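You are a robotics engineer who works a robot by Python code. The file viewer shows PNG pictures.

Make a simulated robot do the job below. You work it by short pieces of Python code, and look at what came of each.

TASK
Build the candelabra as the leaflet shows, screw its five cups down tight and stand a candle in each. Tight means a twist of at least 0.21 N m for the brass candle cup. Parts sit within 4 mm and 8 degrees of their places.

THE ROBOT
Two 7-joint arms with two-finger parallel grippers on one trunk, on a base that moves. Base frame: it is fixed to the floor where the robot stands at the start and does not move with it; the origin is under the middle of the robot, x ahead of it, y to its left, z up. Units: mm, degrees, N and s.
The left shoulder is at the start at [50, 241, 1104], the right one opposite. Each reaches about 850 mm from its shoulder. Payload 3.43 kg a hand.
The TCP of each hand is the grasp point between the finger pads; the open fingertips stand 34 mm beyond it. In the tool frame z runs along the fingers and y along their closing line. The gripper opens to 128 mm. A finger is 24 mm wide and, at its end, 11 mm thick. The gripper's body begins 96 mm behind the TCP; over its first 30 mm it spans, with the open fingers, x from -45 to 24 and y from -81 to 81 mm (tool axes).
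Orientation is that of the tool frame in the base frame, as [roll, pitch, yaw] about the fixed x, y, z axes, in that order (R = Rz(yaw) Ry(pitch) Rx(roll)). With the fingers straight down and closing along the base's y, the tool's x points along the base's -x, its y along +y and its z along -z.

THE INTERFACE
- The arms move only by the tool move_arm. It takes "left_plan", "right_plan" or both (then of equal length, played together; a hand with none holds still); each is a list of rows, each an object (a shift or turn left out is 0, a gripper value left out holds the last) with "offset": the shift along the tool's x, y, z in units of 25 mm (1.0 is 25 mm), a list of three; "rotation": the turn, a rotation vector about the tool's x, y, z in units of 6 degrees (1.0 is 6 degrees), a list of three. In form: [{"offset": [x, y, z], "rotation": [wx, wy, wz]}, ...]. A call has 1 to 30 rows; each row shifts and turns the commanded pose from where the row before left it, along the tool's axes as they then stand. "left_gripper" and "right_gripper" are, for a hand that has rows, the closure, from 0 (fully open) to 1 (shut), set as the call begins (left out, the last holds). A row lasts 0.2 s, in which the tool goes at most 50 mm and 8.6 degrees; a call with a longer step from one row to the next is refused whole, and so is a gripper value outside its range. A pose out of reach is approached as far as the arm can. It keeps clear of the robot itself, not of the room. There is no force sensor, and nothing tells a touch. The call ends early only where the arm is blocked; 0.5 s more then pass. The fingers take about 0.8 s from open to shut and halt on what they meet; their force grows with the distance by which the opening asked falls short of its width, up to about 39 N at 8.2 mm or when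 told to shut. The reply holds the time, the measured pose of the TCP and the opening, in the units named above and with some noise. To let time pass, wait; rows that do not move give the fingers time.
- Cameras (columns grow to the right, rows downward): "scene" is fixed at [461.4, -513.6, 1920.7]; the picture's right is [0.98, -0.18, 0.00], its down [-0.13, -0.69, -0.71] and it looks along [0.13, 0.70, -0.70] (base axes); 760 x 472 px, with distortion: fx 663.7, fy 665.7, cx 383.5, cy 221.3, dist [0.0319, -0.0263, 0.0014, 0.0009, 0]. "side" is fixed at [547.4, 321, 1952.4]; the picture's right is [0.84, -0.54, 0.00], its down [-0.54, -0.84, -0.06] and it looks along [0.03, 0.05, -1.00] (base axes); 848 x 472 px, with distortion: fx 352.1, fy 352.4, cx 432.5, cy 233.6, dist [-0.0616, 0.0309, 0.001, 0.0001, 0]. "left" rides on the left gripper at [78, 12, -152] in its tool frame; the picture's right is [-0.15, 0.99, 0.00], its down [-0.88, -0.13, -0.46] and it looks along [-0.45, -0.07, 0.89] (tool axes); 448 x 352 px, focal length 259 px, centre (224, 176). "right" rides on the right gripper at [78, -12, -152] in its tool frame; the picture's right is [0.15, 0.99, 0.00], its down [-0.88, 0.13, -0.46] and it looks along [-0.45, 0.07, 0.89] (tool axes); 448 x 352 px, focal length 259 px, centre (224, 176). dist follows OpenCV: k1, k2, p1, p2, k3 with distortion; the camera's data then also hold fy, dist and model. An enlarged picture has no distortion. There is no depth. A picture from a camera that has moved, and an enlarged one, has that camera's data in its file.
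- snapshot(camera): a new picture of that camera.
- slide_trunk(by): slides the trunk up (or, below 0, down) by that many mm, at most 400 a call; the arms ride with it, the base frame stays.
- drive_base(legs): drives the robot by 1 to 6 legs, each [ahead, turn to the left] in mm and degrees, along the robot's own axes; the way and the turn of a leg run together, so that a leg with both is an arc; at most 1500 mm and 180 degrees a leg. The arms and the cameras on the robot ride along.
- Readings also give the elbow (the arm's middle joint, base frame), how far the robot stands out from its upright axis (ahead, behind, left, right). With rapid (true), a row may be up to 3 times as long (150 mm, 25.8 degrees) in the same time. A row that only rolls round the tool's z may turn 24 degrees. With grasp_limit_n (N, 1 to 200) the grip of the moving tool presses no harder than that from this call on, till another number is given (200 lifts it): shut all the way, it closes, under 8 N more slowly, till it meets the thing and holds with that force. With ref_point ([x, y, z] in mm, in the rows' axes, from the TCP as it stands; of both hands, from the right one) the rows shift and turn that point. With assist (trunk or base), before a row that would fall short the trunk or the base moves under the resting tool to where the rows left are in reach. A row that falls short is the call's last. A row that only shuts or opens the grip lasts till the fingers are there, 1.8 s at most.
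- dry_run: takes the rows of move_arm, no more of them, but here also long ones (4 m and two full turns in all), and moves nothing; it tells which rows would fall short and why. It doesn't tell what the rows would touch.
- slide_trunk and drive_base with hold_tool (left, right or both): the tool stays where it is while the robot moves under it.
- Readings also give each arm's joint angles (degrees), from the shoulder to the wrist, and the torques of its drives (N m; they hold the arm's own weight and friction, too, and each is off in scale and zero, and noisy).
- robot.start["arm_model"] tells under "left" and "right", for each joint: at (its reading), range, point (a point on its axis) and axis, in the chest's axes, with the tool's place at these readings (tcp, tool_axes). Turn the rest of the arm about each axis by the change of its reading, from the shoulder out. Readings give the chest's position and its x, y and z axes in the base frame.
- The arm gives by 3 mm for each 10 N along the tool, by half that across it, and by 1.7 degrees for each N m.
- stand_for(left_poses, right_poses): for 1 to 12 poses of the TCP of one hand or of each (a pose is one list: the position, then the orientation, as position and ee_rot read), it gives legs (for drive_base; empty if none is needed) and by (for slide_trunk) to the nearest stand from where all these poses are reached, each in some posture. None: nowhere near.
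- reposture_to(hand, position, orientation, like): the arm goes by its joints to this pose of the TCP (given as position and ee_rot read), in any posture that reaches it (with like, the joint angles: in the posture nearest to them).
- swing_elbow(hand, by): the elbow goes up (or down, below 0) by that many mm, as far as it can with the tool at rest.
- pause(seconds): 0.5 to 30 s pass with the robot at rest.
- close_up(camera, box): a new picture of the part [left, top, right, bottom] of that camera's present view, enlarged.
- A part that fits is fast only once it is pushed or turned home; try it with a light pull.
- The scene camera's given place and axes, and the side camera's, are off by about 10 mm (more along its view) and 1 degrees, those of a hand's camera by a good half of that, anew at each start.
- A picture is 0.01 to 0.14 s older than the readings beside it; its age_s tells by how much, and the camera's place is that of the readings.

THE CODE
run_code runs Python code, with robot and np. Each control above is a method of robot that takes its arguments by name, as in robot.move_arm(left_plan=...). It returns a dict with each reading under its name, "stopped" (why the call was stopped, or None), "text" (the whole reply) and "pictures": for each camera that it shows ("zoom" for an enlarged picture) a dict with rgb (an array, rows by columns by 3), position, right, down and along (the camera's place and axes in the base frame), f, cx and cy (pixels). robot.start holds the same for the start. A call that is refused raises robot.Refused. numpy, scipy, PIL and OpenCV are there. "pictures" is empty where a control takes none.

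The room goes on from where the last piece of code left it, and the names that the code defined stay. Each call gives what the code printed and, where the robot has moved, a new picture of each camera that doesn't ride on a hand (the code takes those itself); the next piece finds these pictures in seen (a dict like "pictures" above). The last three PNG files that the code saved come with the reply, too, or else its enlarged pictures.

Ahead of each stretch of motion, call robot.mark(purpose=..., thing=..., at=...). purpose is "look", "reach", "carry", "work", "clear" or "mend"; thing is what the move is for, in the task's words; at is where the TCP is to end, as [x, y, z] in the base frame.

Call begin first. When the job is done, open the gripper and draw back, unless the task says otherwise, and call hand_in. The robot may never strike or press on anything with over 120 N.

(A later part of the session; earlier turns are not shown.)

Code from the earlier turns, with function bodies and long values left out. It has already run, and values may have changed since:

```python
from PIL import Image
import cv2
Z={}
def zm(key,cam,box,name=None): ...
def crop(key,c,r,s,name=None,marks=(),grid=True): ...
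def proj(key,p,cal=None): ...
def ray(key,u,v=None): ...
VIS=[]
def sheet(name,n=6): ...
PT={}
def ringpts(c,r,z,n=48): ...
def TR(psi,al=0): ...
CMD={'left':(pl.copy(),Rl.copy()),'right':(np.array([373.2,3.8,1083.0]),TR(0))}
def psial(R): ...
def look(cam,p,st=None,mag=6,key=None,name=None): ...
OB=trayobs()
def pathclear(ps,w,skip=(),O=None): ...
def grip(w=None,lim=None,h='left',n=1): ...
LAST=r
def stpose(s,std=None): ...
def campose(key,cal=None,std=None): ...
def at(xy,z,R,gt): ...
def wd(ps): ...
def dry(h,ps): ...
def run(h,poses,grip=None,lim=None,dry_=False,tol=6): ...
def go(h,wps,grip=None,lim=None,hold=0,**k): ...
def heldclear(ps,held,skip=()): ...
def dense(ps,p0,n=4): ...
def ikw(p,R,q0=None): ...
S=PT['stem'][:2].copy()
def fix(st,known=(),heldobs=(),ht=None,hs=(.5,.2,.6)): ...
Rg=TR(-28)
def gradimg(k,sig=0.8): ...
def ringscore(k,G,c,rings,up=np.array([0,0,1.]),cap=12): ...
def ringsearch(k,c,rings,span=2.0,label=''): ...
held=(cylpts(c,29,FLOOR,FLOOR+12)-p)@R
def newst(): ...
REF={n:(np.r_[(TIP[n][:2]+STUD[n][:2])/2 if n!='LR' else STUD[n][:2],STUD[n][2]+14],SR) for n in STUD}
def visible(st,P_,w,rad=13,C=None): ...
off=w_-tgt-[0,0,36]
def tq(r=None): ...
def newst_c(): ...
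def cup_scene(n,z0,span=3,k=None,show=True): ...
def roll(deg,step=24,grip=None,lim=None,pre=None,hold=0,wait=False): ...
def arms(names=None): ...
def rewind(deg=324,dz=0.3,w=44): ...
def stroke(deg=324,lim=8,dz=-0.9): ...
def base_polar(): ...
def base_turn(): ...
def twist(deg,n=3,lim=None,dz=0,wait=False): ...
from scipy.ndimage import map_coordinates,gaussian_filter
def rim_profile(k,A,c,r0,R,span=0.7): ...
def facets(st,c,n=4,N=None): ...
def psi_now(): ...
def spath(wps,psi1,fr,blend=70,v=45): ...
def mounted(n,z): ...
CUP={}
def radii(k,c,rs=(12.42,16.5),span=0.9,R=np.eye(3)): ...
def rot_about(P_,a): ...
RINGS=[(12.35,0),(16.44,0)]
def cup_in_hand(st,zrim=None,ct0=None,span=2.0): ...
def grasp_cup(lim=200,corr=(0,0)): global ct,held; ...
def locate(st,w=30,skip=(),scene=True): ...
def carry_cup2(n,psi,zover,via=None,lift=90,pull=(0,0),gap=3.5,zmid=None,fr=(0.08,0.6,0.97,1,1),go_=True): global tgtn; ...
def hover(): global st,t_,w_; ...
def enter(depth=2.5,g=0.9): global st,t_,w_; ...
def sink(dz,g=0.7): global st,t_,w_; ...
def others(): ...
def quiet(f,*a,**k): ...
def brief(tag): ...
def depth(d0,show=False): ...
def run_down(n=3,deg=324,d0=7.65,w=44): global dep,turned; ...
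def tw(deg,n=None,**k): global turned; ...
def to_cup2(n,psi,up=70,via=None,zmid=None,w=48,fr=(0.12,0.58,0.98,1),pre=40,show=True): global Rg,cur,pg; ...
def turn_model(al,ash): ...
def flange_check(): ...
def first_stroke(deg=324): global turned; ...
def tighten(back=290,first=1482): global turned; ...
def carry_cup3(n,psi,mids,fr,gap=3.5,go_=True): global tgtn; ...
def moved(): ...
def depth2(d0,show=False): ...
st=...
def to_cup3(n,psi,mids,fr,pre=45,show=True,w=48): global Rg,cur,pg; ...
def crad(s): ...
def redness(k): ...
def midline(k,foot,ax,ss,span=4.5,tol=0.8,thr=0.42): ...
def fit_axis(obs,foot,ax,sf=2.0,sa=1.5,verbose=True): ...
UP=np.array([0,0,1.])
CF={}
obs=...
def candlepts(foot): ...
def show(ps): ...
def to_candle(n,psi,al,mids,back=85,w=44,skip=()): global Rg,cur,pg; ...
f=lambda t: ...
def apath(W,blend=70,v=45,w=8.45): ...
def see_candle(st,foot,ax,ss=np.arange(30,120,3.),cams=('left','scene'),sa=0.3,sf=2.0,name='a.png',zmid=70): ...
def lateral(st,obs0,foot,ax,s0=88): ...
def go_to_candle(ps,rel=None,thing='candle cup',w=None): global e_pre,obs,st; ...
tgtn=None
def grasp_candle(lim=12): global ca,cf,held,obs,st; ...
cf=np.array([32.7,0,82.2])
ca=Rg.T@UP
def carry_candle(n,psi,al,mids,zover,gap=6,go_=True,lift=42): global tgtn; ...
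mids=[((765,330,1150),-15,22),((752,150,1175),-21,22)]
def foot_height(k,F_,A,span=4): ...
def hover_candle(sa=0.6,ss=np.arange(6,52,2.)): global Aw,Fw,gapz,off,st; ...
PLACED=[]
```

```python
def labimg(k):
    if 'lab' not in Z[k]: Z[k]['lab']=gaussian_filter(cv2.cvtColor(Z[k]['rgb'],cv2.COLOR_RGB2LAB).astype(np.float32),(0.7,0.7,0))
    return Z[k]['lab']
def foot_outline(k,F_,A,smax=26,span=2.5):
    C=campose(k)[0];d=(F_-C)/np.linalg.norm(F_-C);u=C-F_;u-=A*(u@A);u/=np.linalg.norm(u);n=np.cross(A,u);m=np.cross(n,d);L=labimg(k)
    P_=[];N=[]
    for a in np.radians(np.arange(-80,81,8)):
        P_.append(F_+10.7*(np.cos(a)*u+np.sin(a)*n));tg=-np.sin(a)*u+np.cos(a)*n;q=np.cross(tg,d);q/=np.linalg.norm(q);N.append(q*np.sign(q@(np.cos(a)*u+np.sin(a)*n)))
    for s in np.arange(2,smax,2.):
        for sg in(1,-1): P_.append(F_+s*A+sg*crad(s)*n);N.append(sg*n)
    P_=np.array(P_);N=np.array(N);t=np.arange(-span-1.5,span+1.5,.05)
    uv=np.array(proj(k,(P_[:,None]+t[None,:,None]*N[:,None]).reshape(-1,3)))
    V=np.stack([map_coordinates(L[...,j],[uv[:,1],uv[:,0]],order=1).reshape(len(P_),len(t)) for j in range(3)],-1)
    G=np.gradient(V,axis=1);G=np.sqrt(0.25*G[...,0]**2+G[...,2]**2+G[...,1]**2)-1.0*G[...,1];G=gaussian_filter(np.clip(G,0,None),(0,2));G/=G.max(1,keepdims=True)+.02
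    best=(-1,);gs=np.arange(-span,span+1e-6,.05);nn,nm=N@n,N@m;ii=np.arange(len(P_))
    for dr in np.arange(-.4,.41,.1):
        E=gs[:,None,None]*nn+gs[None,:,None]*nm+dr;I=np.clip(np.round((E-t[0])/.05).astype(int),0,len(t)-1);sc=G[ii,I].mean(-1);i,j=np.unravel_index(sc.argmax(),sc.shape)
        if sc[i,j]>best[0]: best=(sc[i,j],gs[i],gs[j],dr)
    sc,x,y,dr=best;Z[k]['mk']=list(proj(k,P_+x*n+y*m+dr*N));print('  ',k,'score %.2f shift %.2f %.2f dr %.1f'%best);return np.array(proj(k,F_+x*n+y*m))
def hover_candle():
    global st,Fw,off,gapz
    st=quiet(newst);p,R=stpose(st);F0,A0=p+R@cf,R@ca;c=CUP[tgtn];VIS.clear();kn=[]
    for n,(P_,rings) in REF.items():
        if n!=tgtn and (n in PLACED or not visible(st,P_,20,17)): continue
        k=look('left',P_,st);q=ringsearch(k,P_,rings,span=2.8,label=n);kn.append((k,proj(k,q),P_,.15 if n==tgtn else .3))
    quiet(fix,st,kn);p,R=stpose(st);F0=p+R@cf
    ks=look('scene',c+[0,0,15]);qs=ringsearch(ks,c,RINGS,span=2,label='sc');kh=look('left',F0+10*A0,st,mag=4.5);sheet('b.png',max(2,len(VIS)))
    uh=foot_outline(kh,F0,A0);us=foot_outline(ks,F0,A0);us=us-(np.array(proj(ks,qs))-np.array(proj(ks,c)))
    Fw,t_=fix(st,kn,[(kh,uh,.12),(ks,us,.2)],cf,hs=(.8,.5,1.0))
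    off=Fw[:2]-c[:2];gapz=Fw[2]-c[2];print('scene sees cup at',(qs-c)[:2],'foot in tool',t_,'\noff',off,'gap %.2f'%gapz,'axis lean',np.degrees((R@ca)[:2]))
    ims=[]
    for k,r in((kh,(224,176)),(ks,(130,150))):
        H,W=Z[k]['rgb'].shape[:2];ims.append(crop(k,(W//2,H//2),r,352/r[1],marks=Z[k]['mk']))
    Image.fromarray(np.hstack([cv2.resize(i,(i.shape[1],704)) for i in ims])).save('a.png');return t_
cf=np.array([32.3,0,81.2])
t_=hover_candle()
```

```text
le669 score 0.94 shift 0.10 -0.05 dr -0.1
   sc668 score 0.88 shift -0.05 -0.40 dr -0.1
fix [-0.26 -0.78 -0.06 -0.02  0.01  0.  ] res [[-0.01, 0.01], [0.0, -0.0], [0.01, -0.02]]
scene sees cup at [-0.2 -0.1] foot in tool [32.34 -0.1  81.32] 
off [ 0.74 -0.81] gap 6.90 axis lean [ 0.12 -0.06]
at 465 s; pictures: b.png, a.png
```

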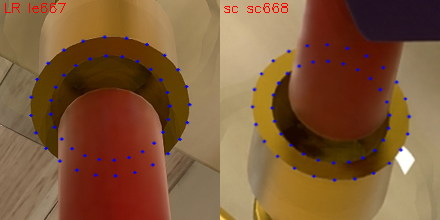

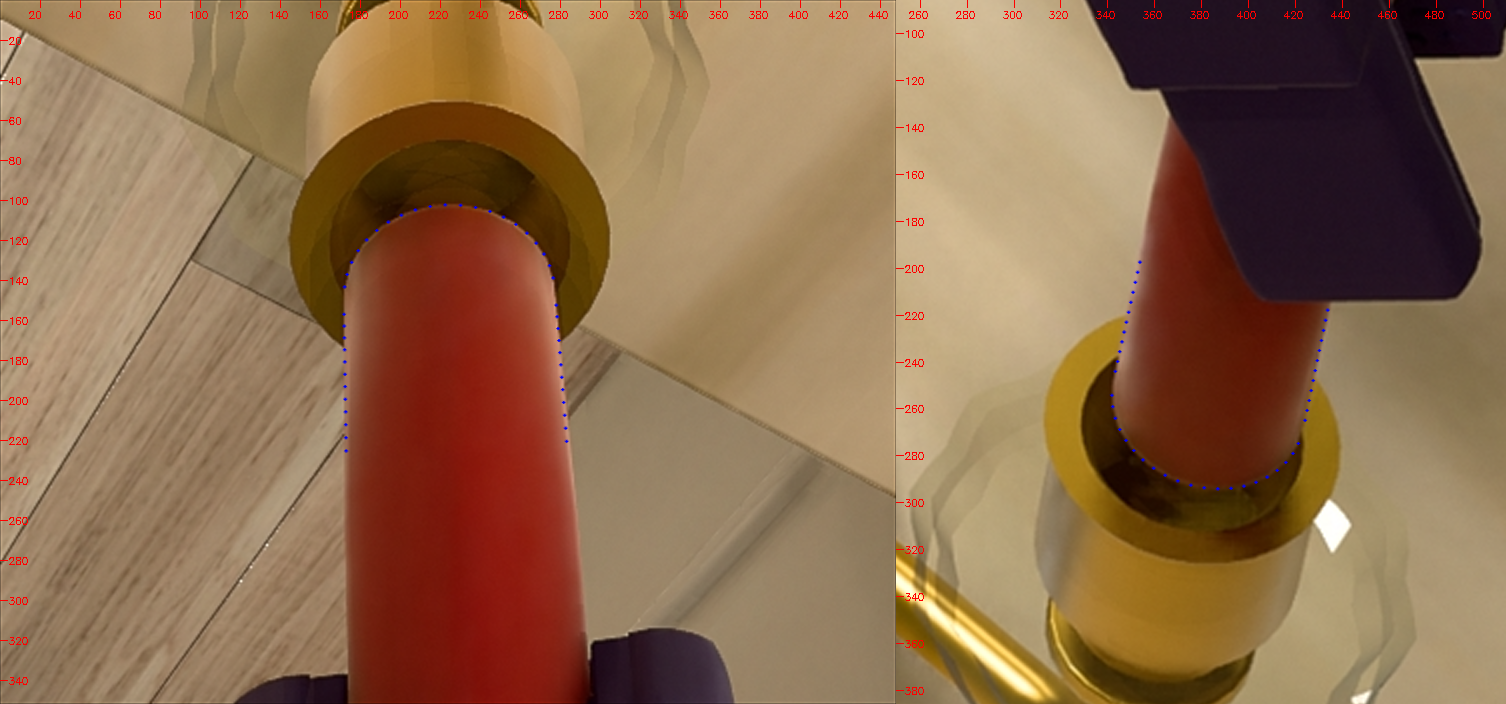

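```python
ims=[]
for k,c0 in (('le357',PT['cup5']-[0,0,2.2]),('le239',np.r_[S,1090.1])):
    q=ringsearch(k,c0,RINGS,span=2.5);G=gradimg(k);best=[]
    for r in np.arange(10.5,12.1,.1):
        for D in np.arange(14,26,.1): best.append((ringscore(k,G,q-[0,0,D],[(r,0)]),r,D))
    best.sort(reverse=True);print(k,np.round(best[0],2),np.round(best[10],2));_,r,D=best[0]
    ims.append(crop(k,(224,176),(150,150),2.4,marks=list(proj(k,ringpts(q,r,q[2]-D,32)))))
VIS.clear();Image.fromarray(np.hstack(ims)).save('a.png')
```

```text
le357 [180.42  10.8   17.2 ] [178.26  10.6   17.8 ]
le239 [142.47  10.5   15.2 ] [136.13  10.6   14.9 ]
at 465 s; pictures: a.png
```

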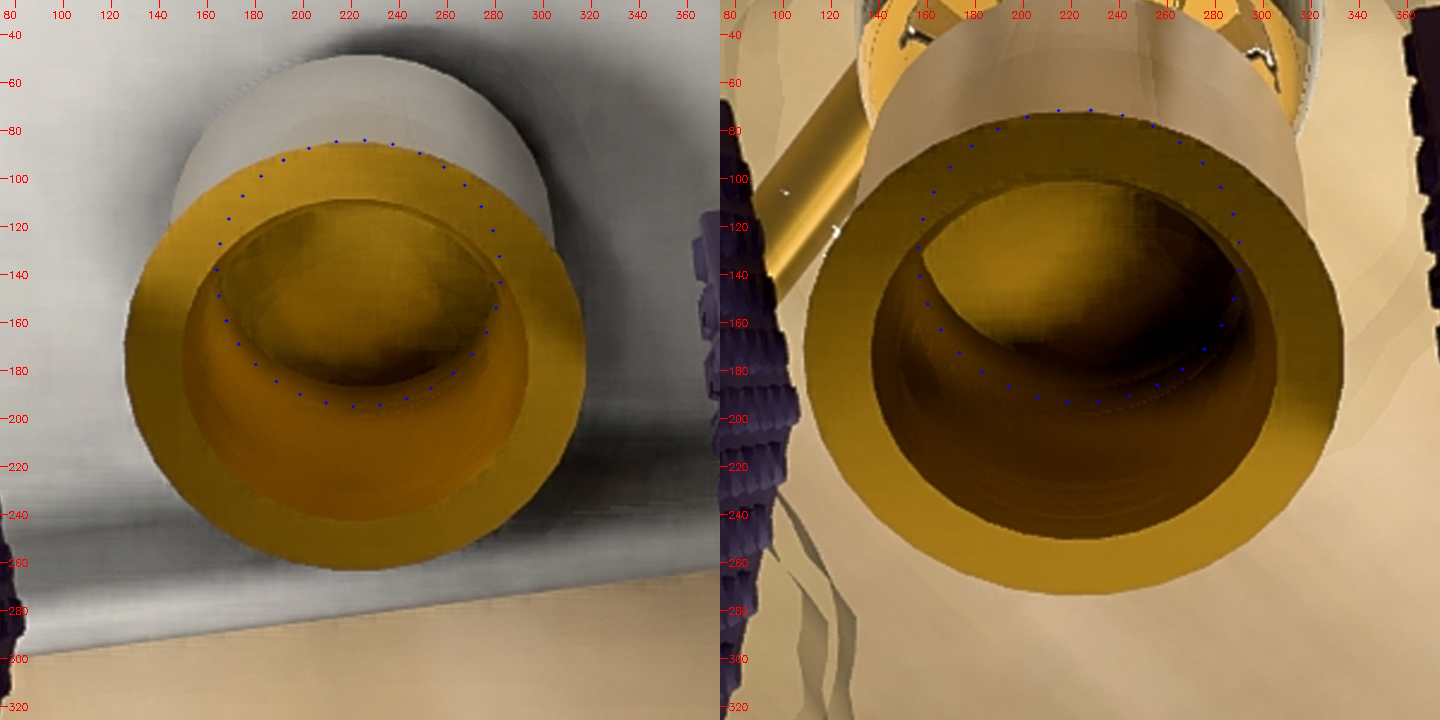

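```python
from matplotlib.path import Path as MPath
```

```text
Traceback (most recent call last):
  File "code177", line 2, in <module>
    from matplotlib.path import Path as MPath
ModuleNotFoundError: No module named 'matplotlib'
at 465 s; pictures: none, as the robot has not moved
```

```python
ims=[]
for k,c0 in (('le357',PT['cup5']-[0,0,2.2]),('le380',np.array([744.06,24.16,1005.19])),('le531',np.array([603.25,86.44,1066.35]))):
    q=ringsearch(k,c0,RINGS,span=2.5);L=labimg(k)[...,0];C=campose(k)[0];u=(q-C)*[1,1,0];u/=np.linalg.norm(u);n=np.cross(UP,u);A_=np.radians(np.arange(-66,67,3.));best=[]
    def arc(r,D): return np.array(proj(k,q-[0,0,D]+r*(np.cos(A_)[:,None]*u+np.sin(A_)[:,None]*n)))
    for r in np.arange(10.2,12.3,.1):
        for D in np.arange(16,26,.1):
            a,b=arc(r-.15,D),arc(r+.15,D);best.append((np.abs(map_coordinates(L,a.T[::-1],order=1)-map_coordinates(L,b.T[::-1],order=1)).mean(),r,D))
    best.sort(reverse=True);print(k,np.round(best[0],2),np.round(best[5],2));_,r,D=best[0]
    ims.append(crop(k,(224,176),(130,130),2.4,marks=list(arc(r,D)[::3])))
VIS.clear();Image.fromarray(np.hstack(ims)).save('a.png')
```

```text
le357 [ 9.23 12.1  24.1 ] [ 9.19 11.9  23.6 ]
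le380 [12.47 11.6  23.1 ] [12.34 11.6  23.2 ]
le531 [11.49 11.3  22.3 ] [11.32 11.4  22.6 ]
at 465 s; pictures: a.png
```

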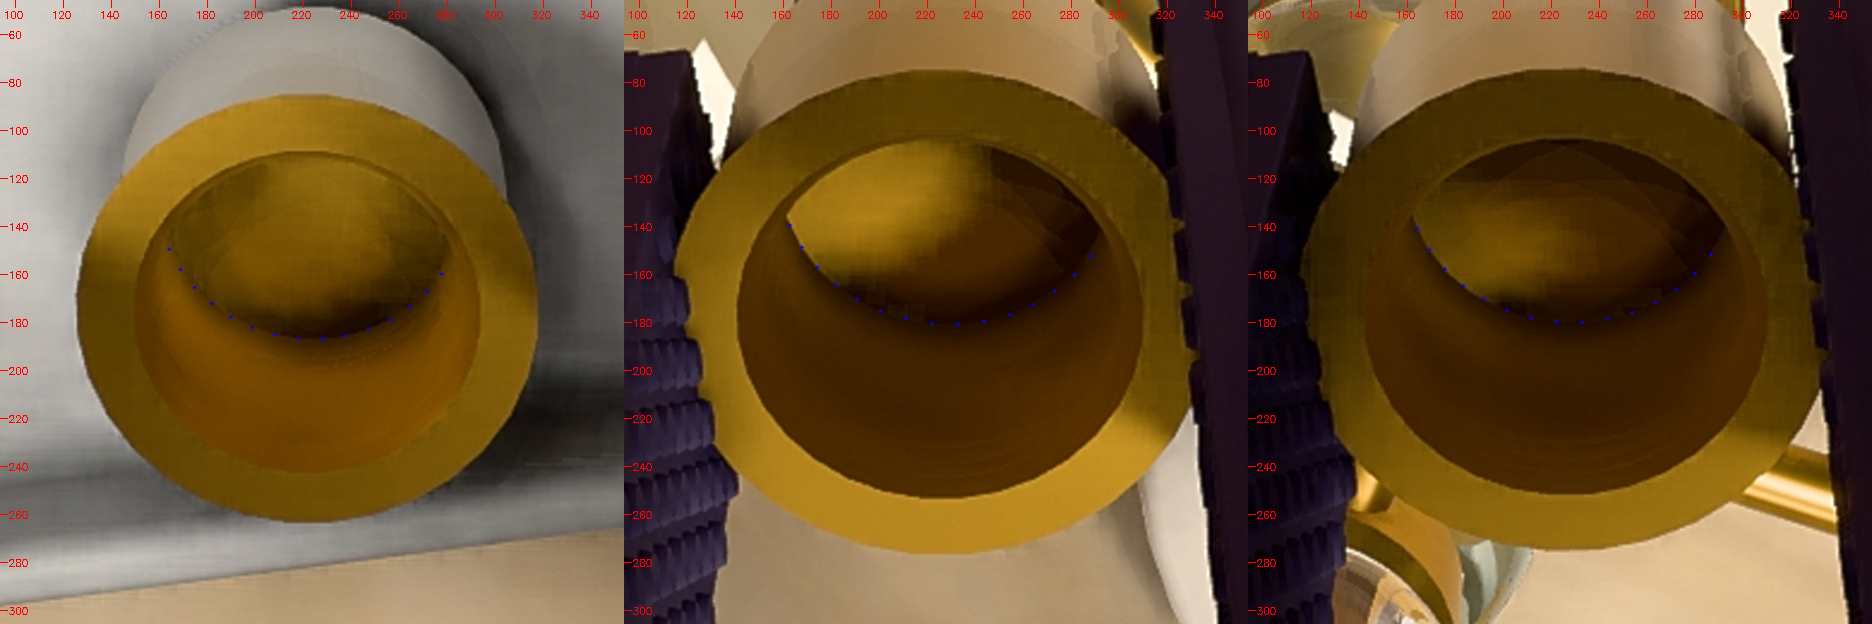

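```python
def candle_depth():
    global st
    st=quiet(newst_c);c=CUP[tgtn];VIS.clear();p,R=stpose(st)
    k=look('left',c,st,mag=4.5);q=ringsearch(k,c,RINGS,span=2.8,label=tgtn);VIS.clear()
    # the cup lies on the candle's axis: take the height from the ray to its rim
    o,d=ray(k,*proj(k,q));F0,A0=p+R@cf,R@ca;x=np.linalg.lstsq(np.c_[d,-A0],F0-o,rcond=None)[0];e=o+x[0]*d-F0-x[1]*A0
    print('depth by reading %.1f, by the rim in the hand camera %.1f, lateral %.2f'%(c[2]-F0[2],x[1],e@R[:,1]),'tq',tq())
    ks=look('scene',c+[0,0,55]);a=crop(k,(224,176),(224,176),2,marks=list(proj(k,ringpts(q,16.44,q[2],24))));b=crop(ks,(380,236),(170,236),704/472,marks=[proj(ks,F0+139*A0)])
    Image.fromarray(np.hstack([a,cv2.resize(b,(b.shape[1],704))])).save('a.png');return x[1]
def lower_candle(depth=19,g=0.95):
    p0,R0=CMD['left'];d=-g*off
    go('left',[(p0+[*d,-max(1,gapz-3)],R0,5),(p0+[*d,-gapz-depth],R0,7)],hold=1,blend=1.5)
cf=t_.copy();print(tq())
lower_candle();candle_depth()
```

```text
[13.36  1.1   6.25 -0.54 -0.44  0.21 -0.07]
t 466.7 stop None p [ 742.4   22.8 1061. ] psi/al [-24.86  21.9    0.09] err [ 1.43 -1.07  1.13] [0.12 0.03 0.12] w 19.3
  q [99.1, 0.5, -89.2, 87.3, 79.8, -80.8, 62.2] tq [13.64, 0.55, 6.78, -0.8, -0.26, 0.09, -0.18] elbow [620.6, 361.2, 1270.1] chest [269.1, 125.6, 1220.5]
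depth by reading 18.2, by the rim in the hand camera 19.1, lateral 0.21 tq [13.64  0.55  6.78 -0.8  -0.26  0.09 -0.18]
at 467 s; pictures: scene, side, a.png
```

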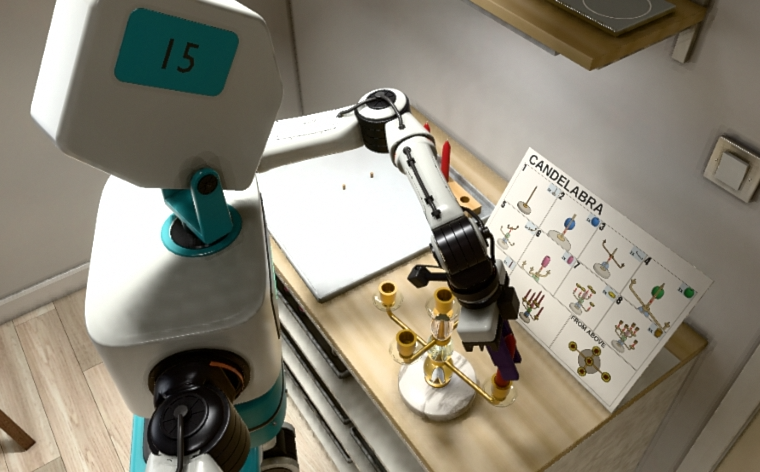

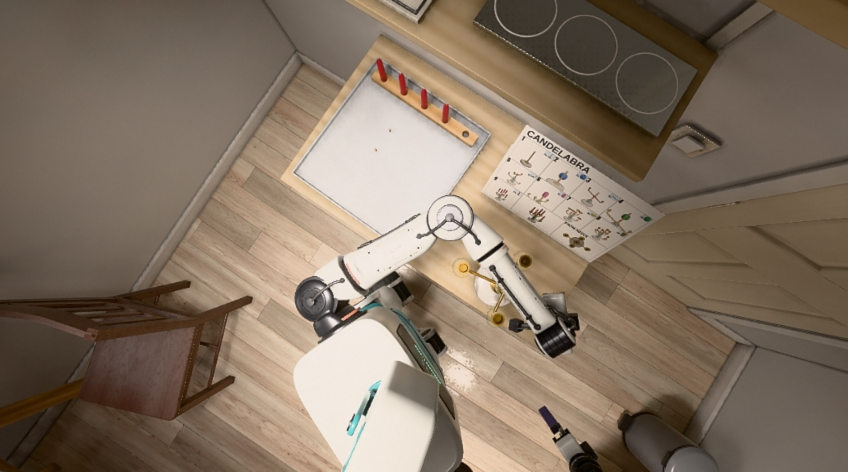

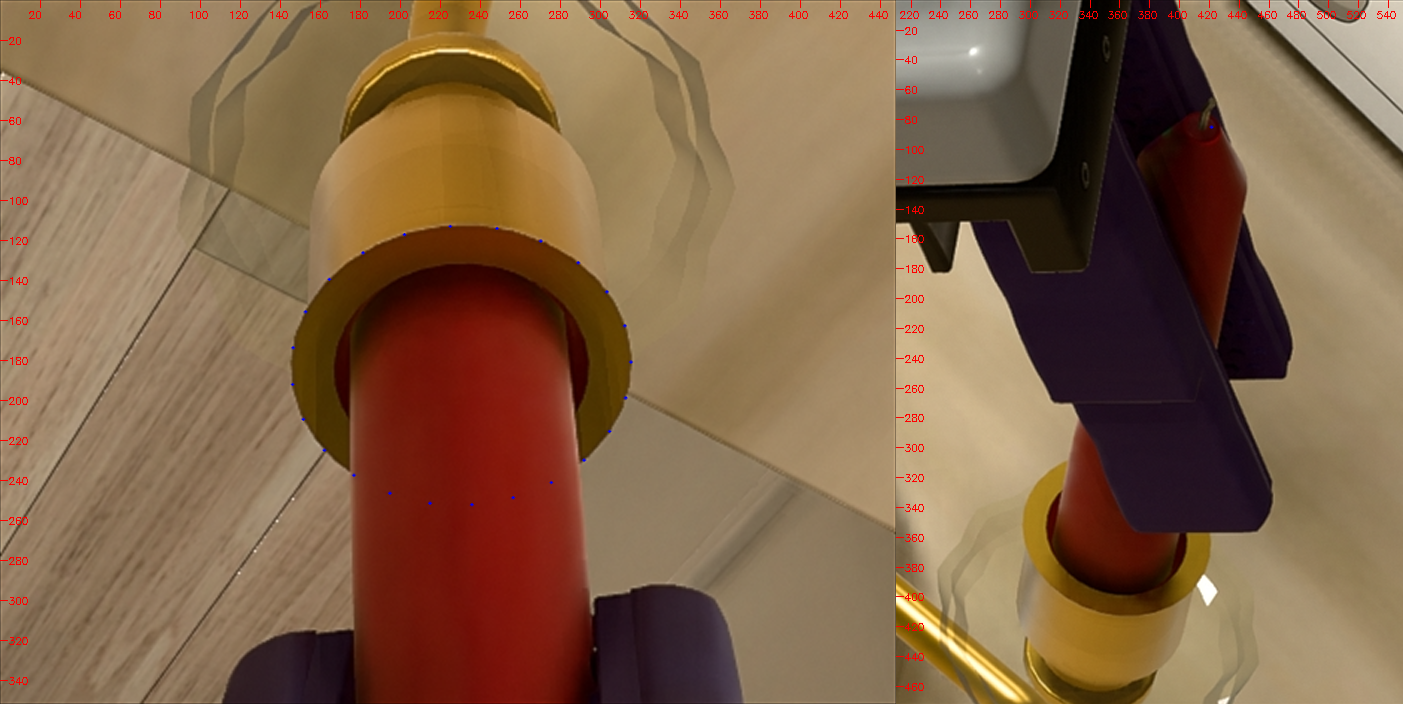

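```python
p0,R0=CMD['left'];go('left',[(p0+[0,0,-4.7],R0,4)],hold=1);candle_depth()
```

```text
t 467.4 stop None p [ 742.1   24.1 1060.4] psi/al [-24.9  22.2   0. ] err [1.13 0.23 5.23] [-0.09 -0.2   0.09] w 19.7
  q [98.9, 0.6, -89.2, 87.7, 79.3, -80.7, 62.5] tq [10.8, 0.01, 4.05, 0.16, 0.46, -0.07, -0.07] elbow [620.4, 358.4, 1268.1] chest [268.7, 125.7, 1220.5]
depth by reading 19.0, by the rim in the hand camera 19.9, lateral 0.60 tq [10.8   0.01  4.05  0.16  0.46 -0.07 -0.07]
at 467 s; pictures: scene, side, a.png
```

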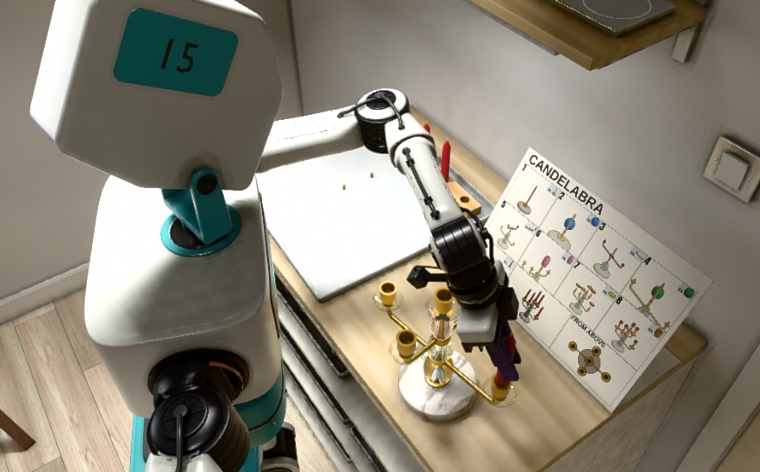

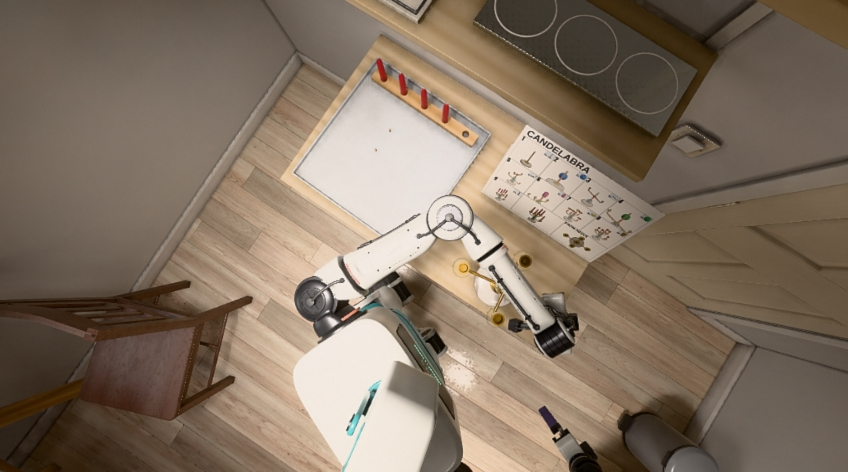

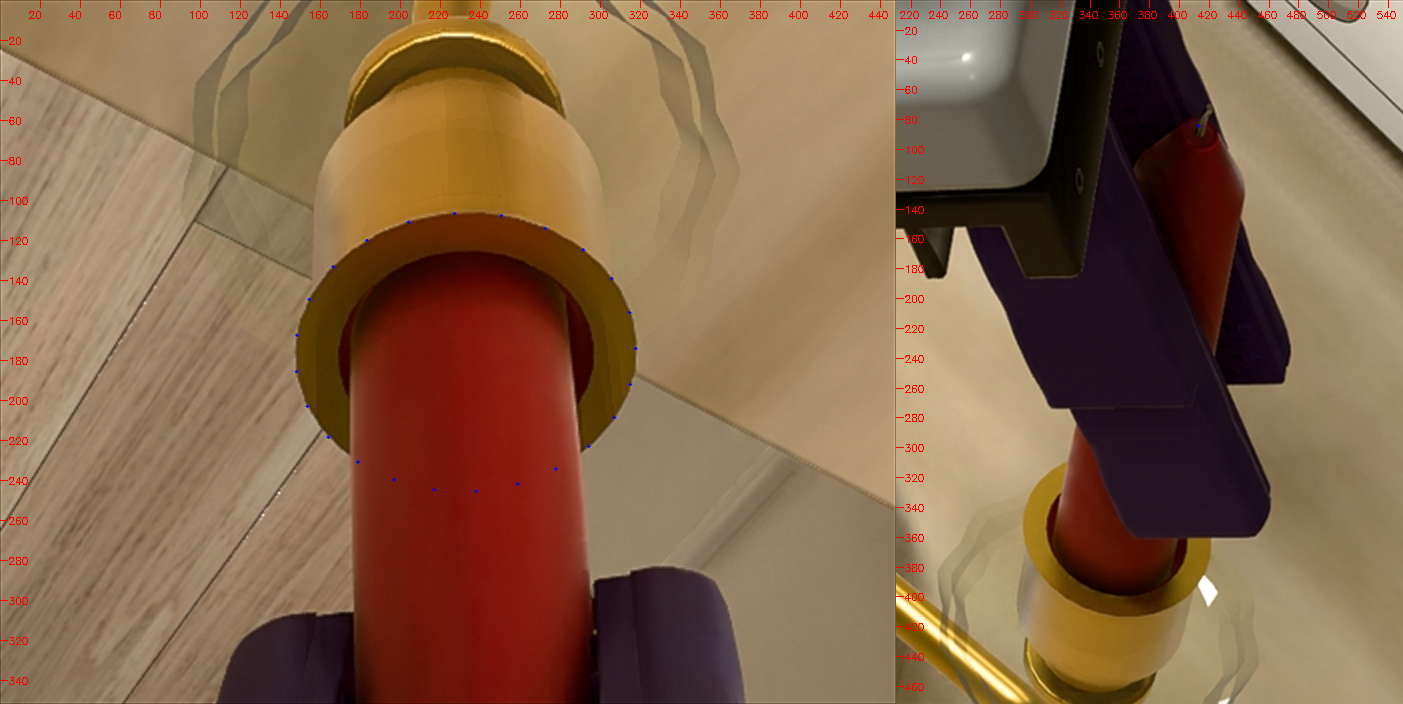

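```python
def floorfit(k,q,half=45):
    L=labimg(k)[...,0];C=campose(k)[0];u=(q-C)*[1,1,0];tn=np.linalg.norm(u)/(C[2]-q[2]+21);u/=np.linalg.norm(u);n=np.cross(UP,u);A_=np.radians(np.arange(-half,half+1,2.));out=[]
    def arc(r,D): return np.array(proj(k,q-[0,0,D]+r*(np.cos(A_)[:,None]*u+np.sin(A_)[:,None]*n)))
    for D in (19,20,21,22,23,24):
        sc=[(np.abs(map_coordinates(L,arc(r-.2,D).T[::-1],order=1)-map_coordinates(L,arc(r+.2,D).T[::-1],order=1)).mean(),r) for r in np.arange(9.0,13,.05)]
        out.append((D,round(max(sc)[1],2),round(float(max(sc)[0]),1)))
    print(k,'tan %.2f'%tn,out);return arc
ims=[]
for k,c0 in (('le531',np.array([603.25,86.44,1066.35])),('le380',np.array([744.06,24.16,1005.19]))):
    floorfit(k,ringsearch(k,c0,RINGS,span=2.5))
for cam,n in (('scene','SN'),('side','LL'),('side','SF'),('side','SN')):
    k=look(cam,CUP[n]);q=ringsearch(k,CUP[n],RINGS,span=3);arc=floorfit(k,q,30);r=62 if cam=='scene' else 46
    ims.append(cv2.resize(crop(k,np.round(proj(k,q)),(r,r),4,marks=list(arc(11.2,22)[::4])),(450,450)))
VIS.clear();Image.fromarray(np.hstack(ims)).save('a.png')
zm('lf','scene',[465,240,525,290],'b.png');print()
```

```text
le531 tan 0.44 [(19, np.float64(10.0), 7.9), (20, np.float64(10.4), 8.6), (21, np.float64(10.8), 9.1), (22, np.float64(11.2), 9.5), (23, np.float64(11.6), 10.2), (24, np.float64(12.05), 10.5)]
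le380 tan 0.44 [(19, np.float64(10.55), 6.0), (20, np.float64(11.05), 6.0), (21, np.float64(9.0), 6.1), (22, np.float64(9.0), 6.8), (23, np.float64(9.3), 6.9), (24, np.float64(12.0), 6.9)]
sc674 tan 0.70 [(19, np.float64(10.35), 4.7), (20, np.float64(11.05), 4.6), (21, np.float64(11.85), 4.4), (22, np.float64(12.6), 4.3), (23, np.float64(9.0), 5.1), (24, np.float64(9.65), 5.1)]
si675 tan 0.09 [(19, np.float64(10.7), 46.6), (20, np.float64(10.8), 46.6), (21, np.float64(10.9), 46.5), (22, np.float64(11.0), 46.5), (23, np.float64(11.1), 46.4), (24, np.float64(11.2), 46.4)]
si676 tan 0.26 [(19, np.float64(10.25), 6.1), (20, np.float64(10.5), 6.1), (21, np.float64(10.75), 6.1), (22, np.float64(11.0), 6.1), (23, np.float64(11.25), 6.1), (24, np.float64(11.5), 6.1)]
si677 tan 0.25 [(19, np.float64(10.4), 22.4), (20, np.float64(10.65), 22.3), (21, np.float64(10.9), 22.3), (22, np.float64(11.15), 22.2), (23, np.float64(11.4), 22.2), (24, np.float64(11.65), 22.1)]
at 467 s; pictures: a.png, b.png
```

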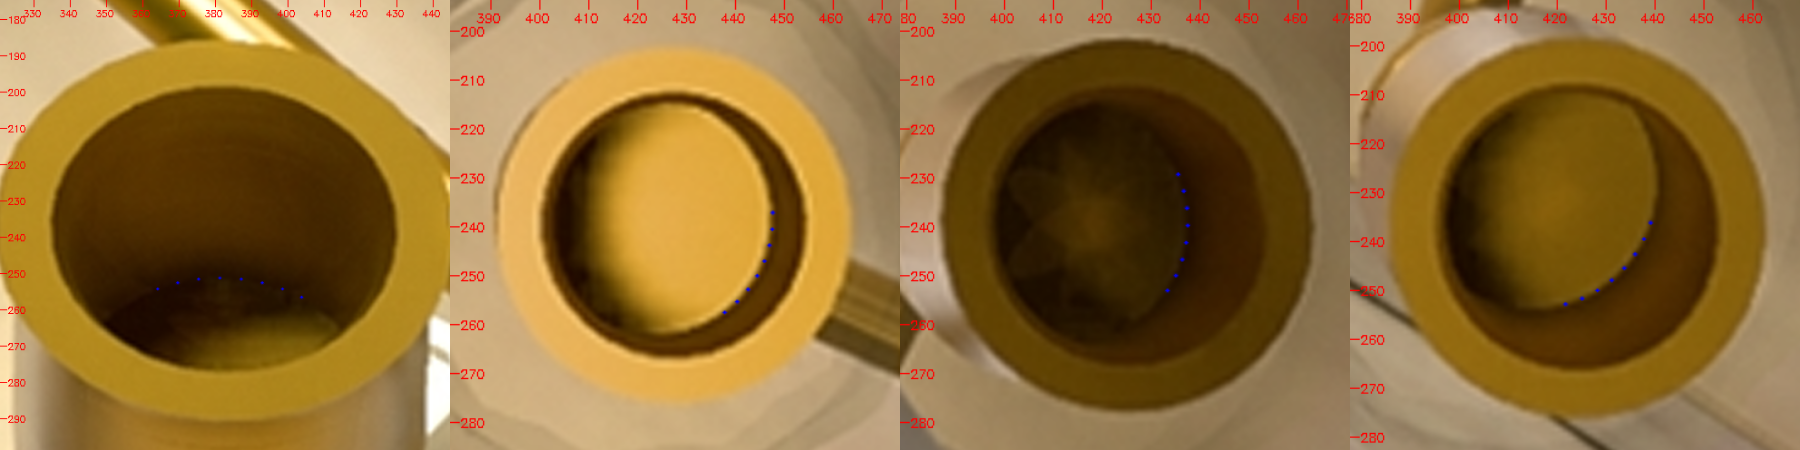

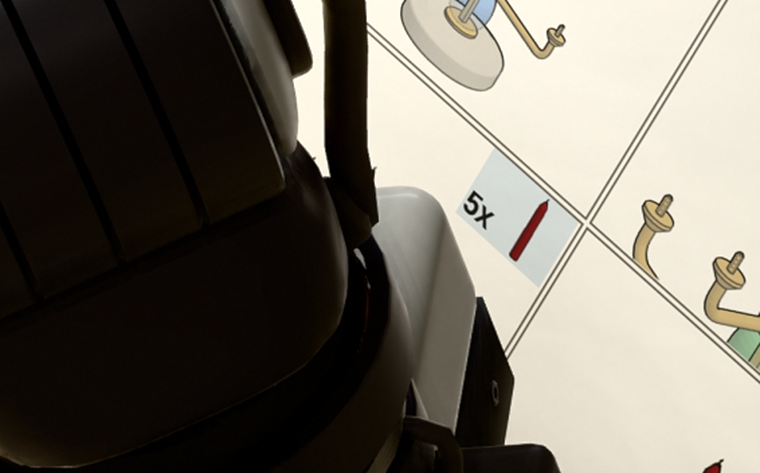

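```python
def placed(n):
    PLACED.append(n);OB['candle'+n]=candlepts(CUP[n]-[0,0,20])
placed('LR')
p0,R0=CMD['left'];z0=R0[:,2]
ps=to_candle('c4',10,22,[(p0-115*z0,-25,22),((715,250,1160),-12,22),((760,520,1045),5,22)],back=85,w=48);show(ps)
```

```text
[(30.2, 'c3', 'fing'), (32.2, 'rack', 'fing'), (90.8, 'c2', 'body')] (array([ 56.,  66., -57.,  75.,  71., -67.,  16.]), np.float64(0.0)) (507, 507)
22 rows (350, 493) [(12.2, 'candleLR', 'fing'), (12.5, 'c4', 'fing'), (30.3, 'c3', 'fing'), (30.9, 'cuponLR', 'fing')]  every row is in reach
later [(12.2, 'candleLR', 'fing'), (30.3, 'c3', 'fing'), (40.0, 'cuponstem', 'fing'), (56.6, 'rack', 'fing')]
[([738.0, 25.0, 1063.0], -25.0, 22.0, 464), ([730.0, 29.0, 1084.0], -25.0, 22.0, 459), ([718.0, 35.0, 1117.0], -25.0, 22.0, 454), ([707.0, 58.0, 1151.0], -25.0, 22.0, 441), ([706.0, 101.0, 1161.0], -21.0, 22.0, 420), ([708.0, 145.0, 1161.0], -19.0, 22.0, 400), ([711.0, 189.0, 1160.0], -16.0, 22.0, 383), ([715.0, 233.0, 1156.0], -13.0, 22.0, 369), ([720.0, 276.0, 1146.0], -10.0, 22.0, 359), ([726.0, 317.0, 1131.0], -8.0, 22.0, 352), ([733.0, 358.0, 1114.0], -5.0, 22.0, 350), ([740.0, 398.0, 1097.0], -3.0, 22.0, 353), ([746.0, 438.0, 1080.0], -0.0, 22.0, 360), ([753.0, 478.0, 1063.0], 2.0, 22.0, 372), ([760.0, 519.0, 1046.0], 5.0, 22.0, 389), ([768.0, 559.0, 1030.0], 6.0, 22.0, 410), ([776.0, 600.0, 1014.0], 8.0, 22.0, 435), ([782.0, 634.0, 1001.0], 9.0, 22.0, 457), ([789.0, 650.0, 986.0], 10.0, 22.0, 472), ([796.0, 655.0, 969.0], 10.0, 22.0, 481), ([803.0, 657.0, 951.0], 10.0, 22.0, 489), ([807.0, 657.0, 943.0], 10.0, 22.0, 493)]
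at 467 s; pictures: scene, side
```

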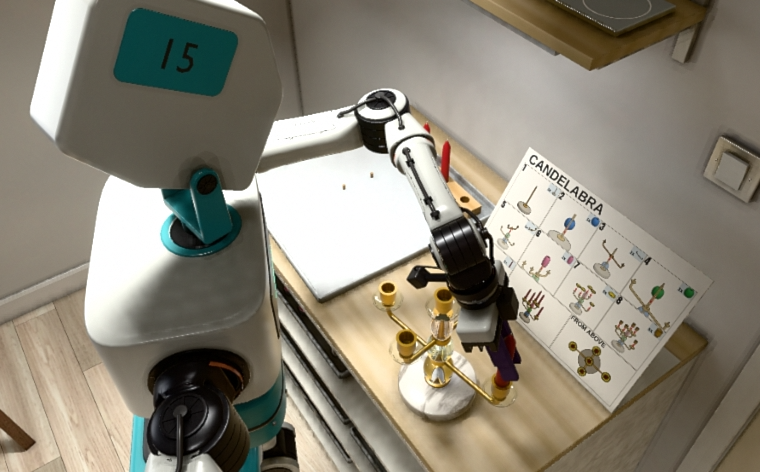

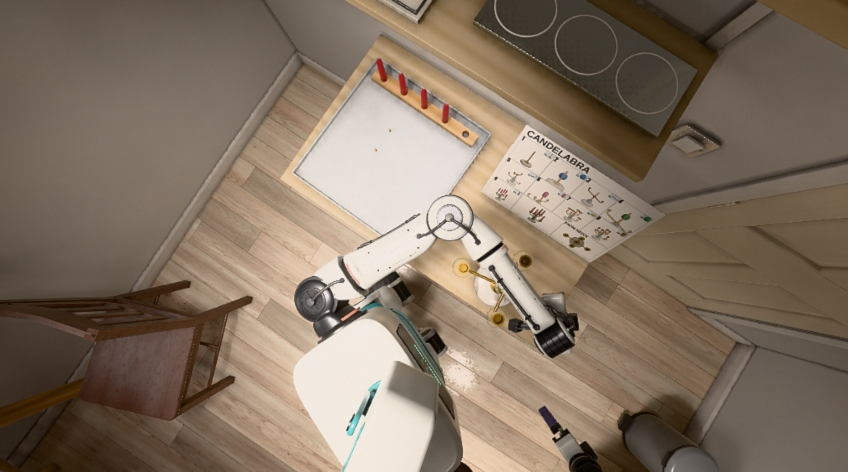

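```python
def check_candle(n,st=None,cams=('scene','side'),name='a.png'):
    F0=CUP[n]-[0,0,20];obs=[];ims=[]
    for cam in cams:
        k=look(cam,F0+[0,0,75],st,mag=2.2 if cam=='left' else 5);obs.append((k,midline(k,F0,UP,np.arange(32,120,3.),span=6),{'left':.15,'scene':.2,'side':.3}[cam]))
        H,W=Z[k]['rgb'].shape[:2];im=crop(k,(W//2,H//2),(150,H//2),600/H,marks=Z[k]['mk']+[proj(k,F0+[0,0,139.5])]);ims.append(cv2.resize(im,(im.shape[1],600)))
    F_,A=fit_axis(obs,F0,UP,sf=0.4,sa=3);print(n,'foot off',(F_-F0)[:2],'lean',np.degrees(A[:2]))
    if name: Image.fromarray(np.hstack(ims)).save(name)
    return ims
robot.mark(purpose='clear',thing='candle',at=(p0-130*z0).tolist());grip(48)
st=quiet(newst);_=check_candle('LR',st,('left','scene'))
```

```text
t 468.2 stop None p [ 742.6   24.8 1055.1] psi/al [-25.06  22.2    0.09] err [ 1.63  0.93 -0.07] [-0.   -0.24 -0.08] w 47.3
  q [98.6, 0.8, -89.6, 88.1, 78.9, -80.3, 62.7] tq [13.7, 0.43, 6.17, -0.92, -0.35, 0.08, -0.11] elbow [620.5, 362.2, 1265.9] chest [269.0, 125.6, 1220.3]
  fit [('le678', 30, 0.02, 0.1, -0.37), ('sc679', 0)] lean [-0.03  0.11]
LR foot off [0.22 0.51] lean [-0.03  0.11]
at 468 s; pictures: scene, side, a.png
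```

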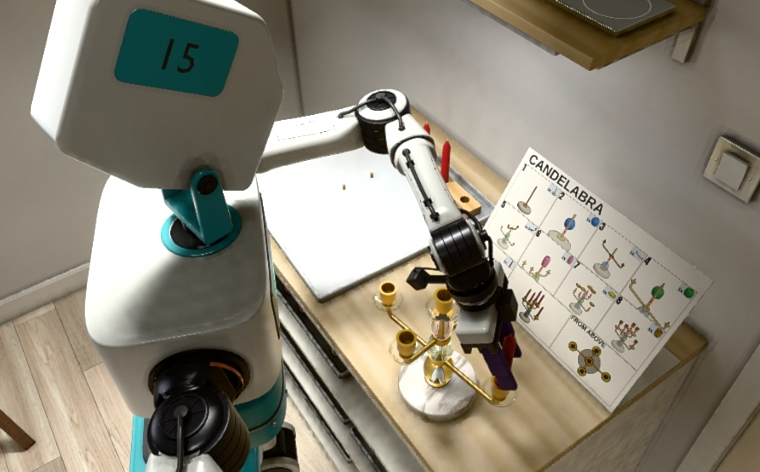

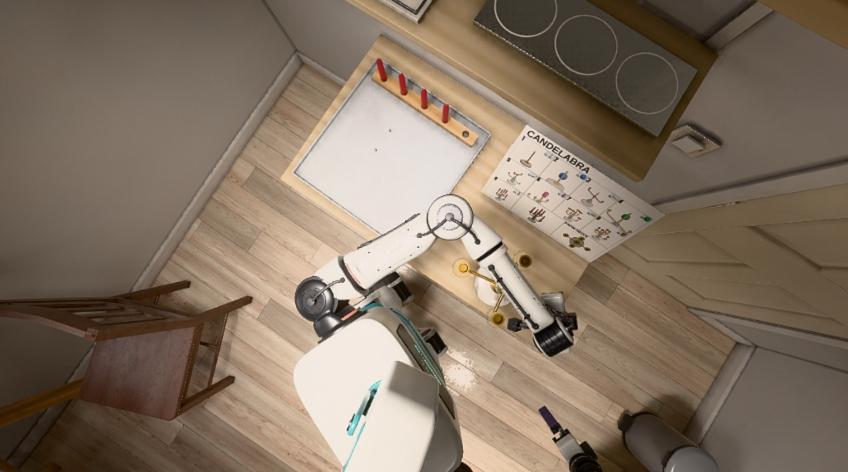

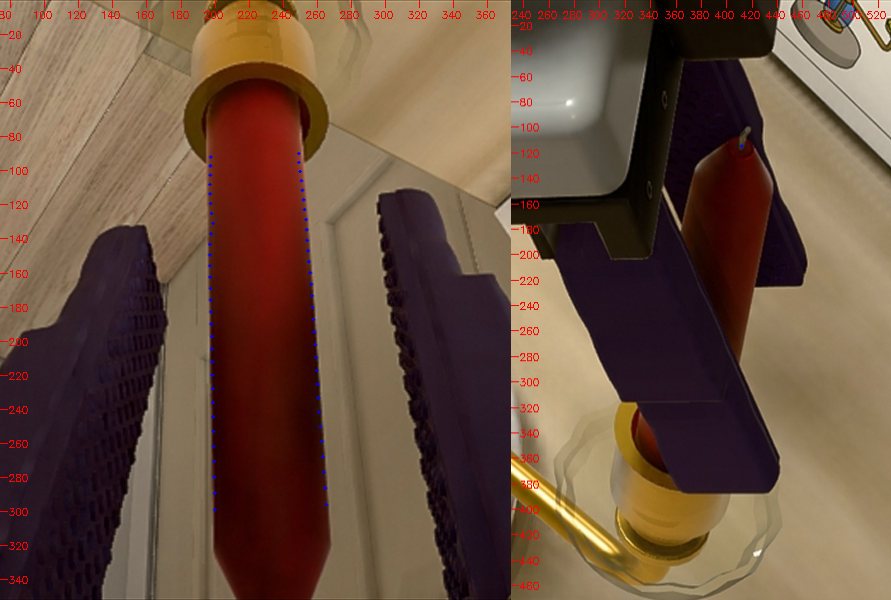

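```python
p0,R0=CMD['left'];z0=R0[:,2]
ps=to_candle('c4',10,22,[(p0-135*z0,-25,22),((715,250,1165),-12,22),((755,540,1045),6,22)],back=100,w=48)
go_to_candle(ps);_=check_candle('LR',name='b.png')
SKIP=['LR'];moved()
```

```text
[(30.2, 'c3', 'fing'), (32.2, 'rack', 'fing'), (90.8, 'c2', 'body')] (array([ 55.,  66., -56.,  75.,  71., -67.,  16.]), np.float64(0.0)) (507, 507)
23 rows (349, 493) [(13.4, 'candleLR', 'fing'), (14.5, 'c4', 'fing'), (30.3, 'c3', 'fing'), (30.8, 'cuponLR', 'fing')]  every row is in reach
later [(14.0, 'candleLR', 'fing'), (30.3, 'c3', 'fing'), (49.5, 'cuponstem', 'fing'), (56.6, 'rack', 'fing')]
t 473.4 stop None p [806.9 656.7 942.3] psi/al [ 9.86 22.   -0.09] err [ 0.37 -0.45 -0.52] [-0.09 -0.02 -0.14] w 47.3
  q [80.3, 71.6, -88.0, 80.0, 81.0, -61.5, 19.5] tq [11.4, 1.88, 6.53, 0.53, -0.18, 0.27, -0.1] elbow [423.5, 659.4, 1202.5] chest [268.7, 124.1, 1221.0]
M108 rebase [-0.01 -0.06  0.07 -0.    0.   -0.  ] st-cmd [ 0.23 -0.31  0.09]
  fit [('le680', 30, 0.0, 0.03, -0.29)] lean [ 0.01 -0.13]
candle in tool [ 0.04  1.85 30.15]
  fit [('sc682', 22, 0.03, 0.13, -0.31), ('si683', 19, -0.02, 0.12, -0.46)] lean [-0.11 -0.33]
LR foot off [-0.44  0.04] lean [-0.11 -0.33]
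moved {'LL': [0.4, 0.2], 'SF': [0.3, -0.0], 'SN': [0.2, 0.4], 'stem': [0.2, 0.1]}
at 473 s; pictures: scene, side, a.png, b.png
```

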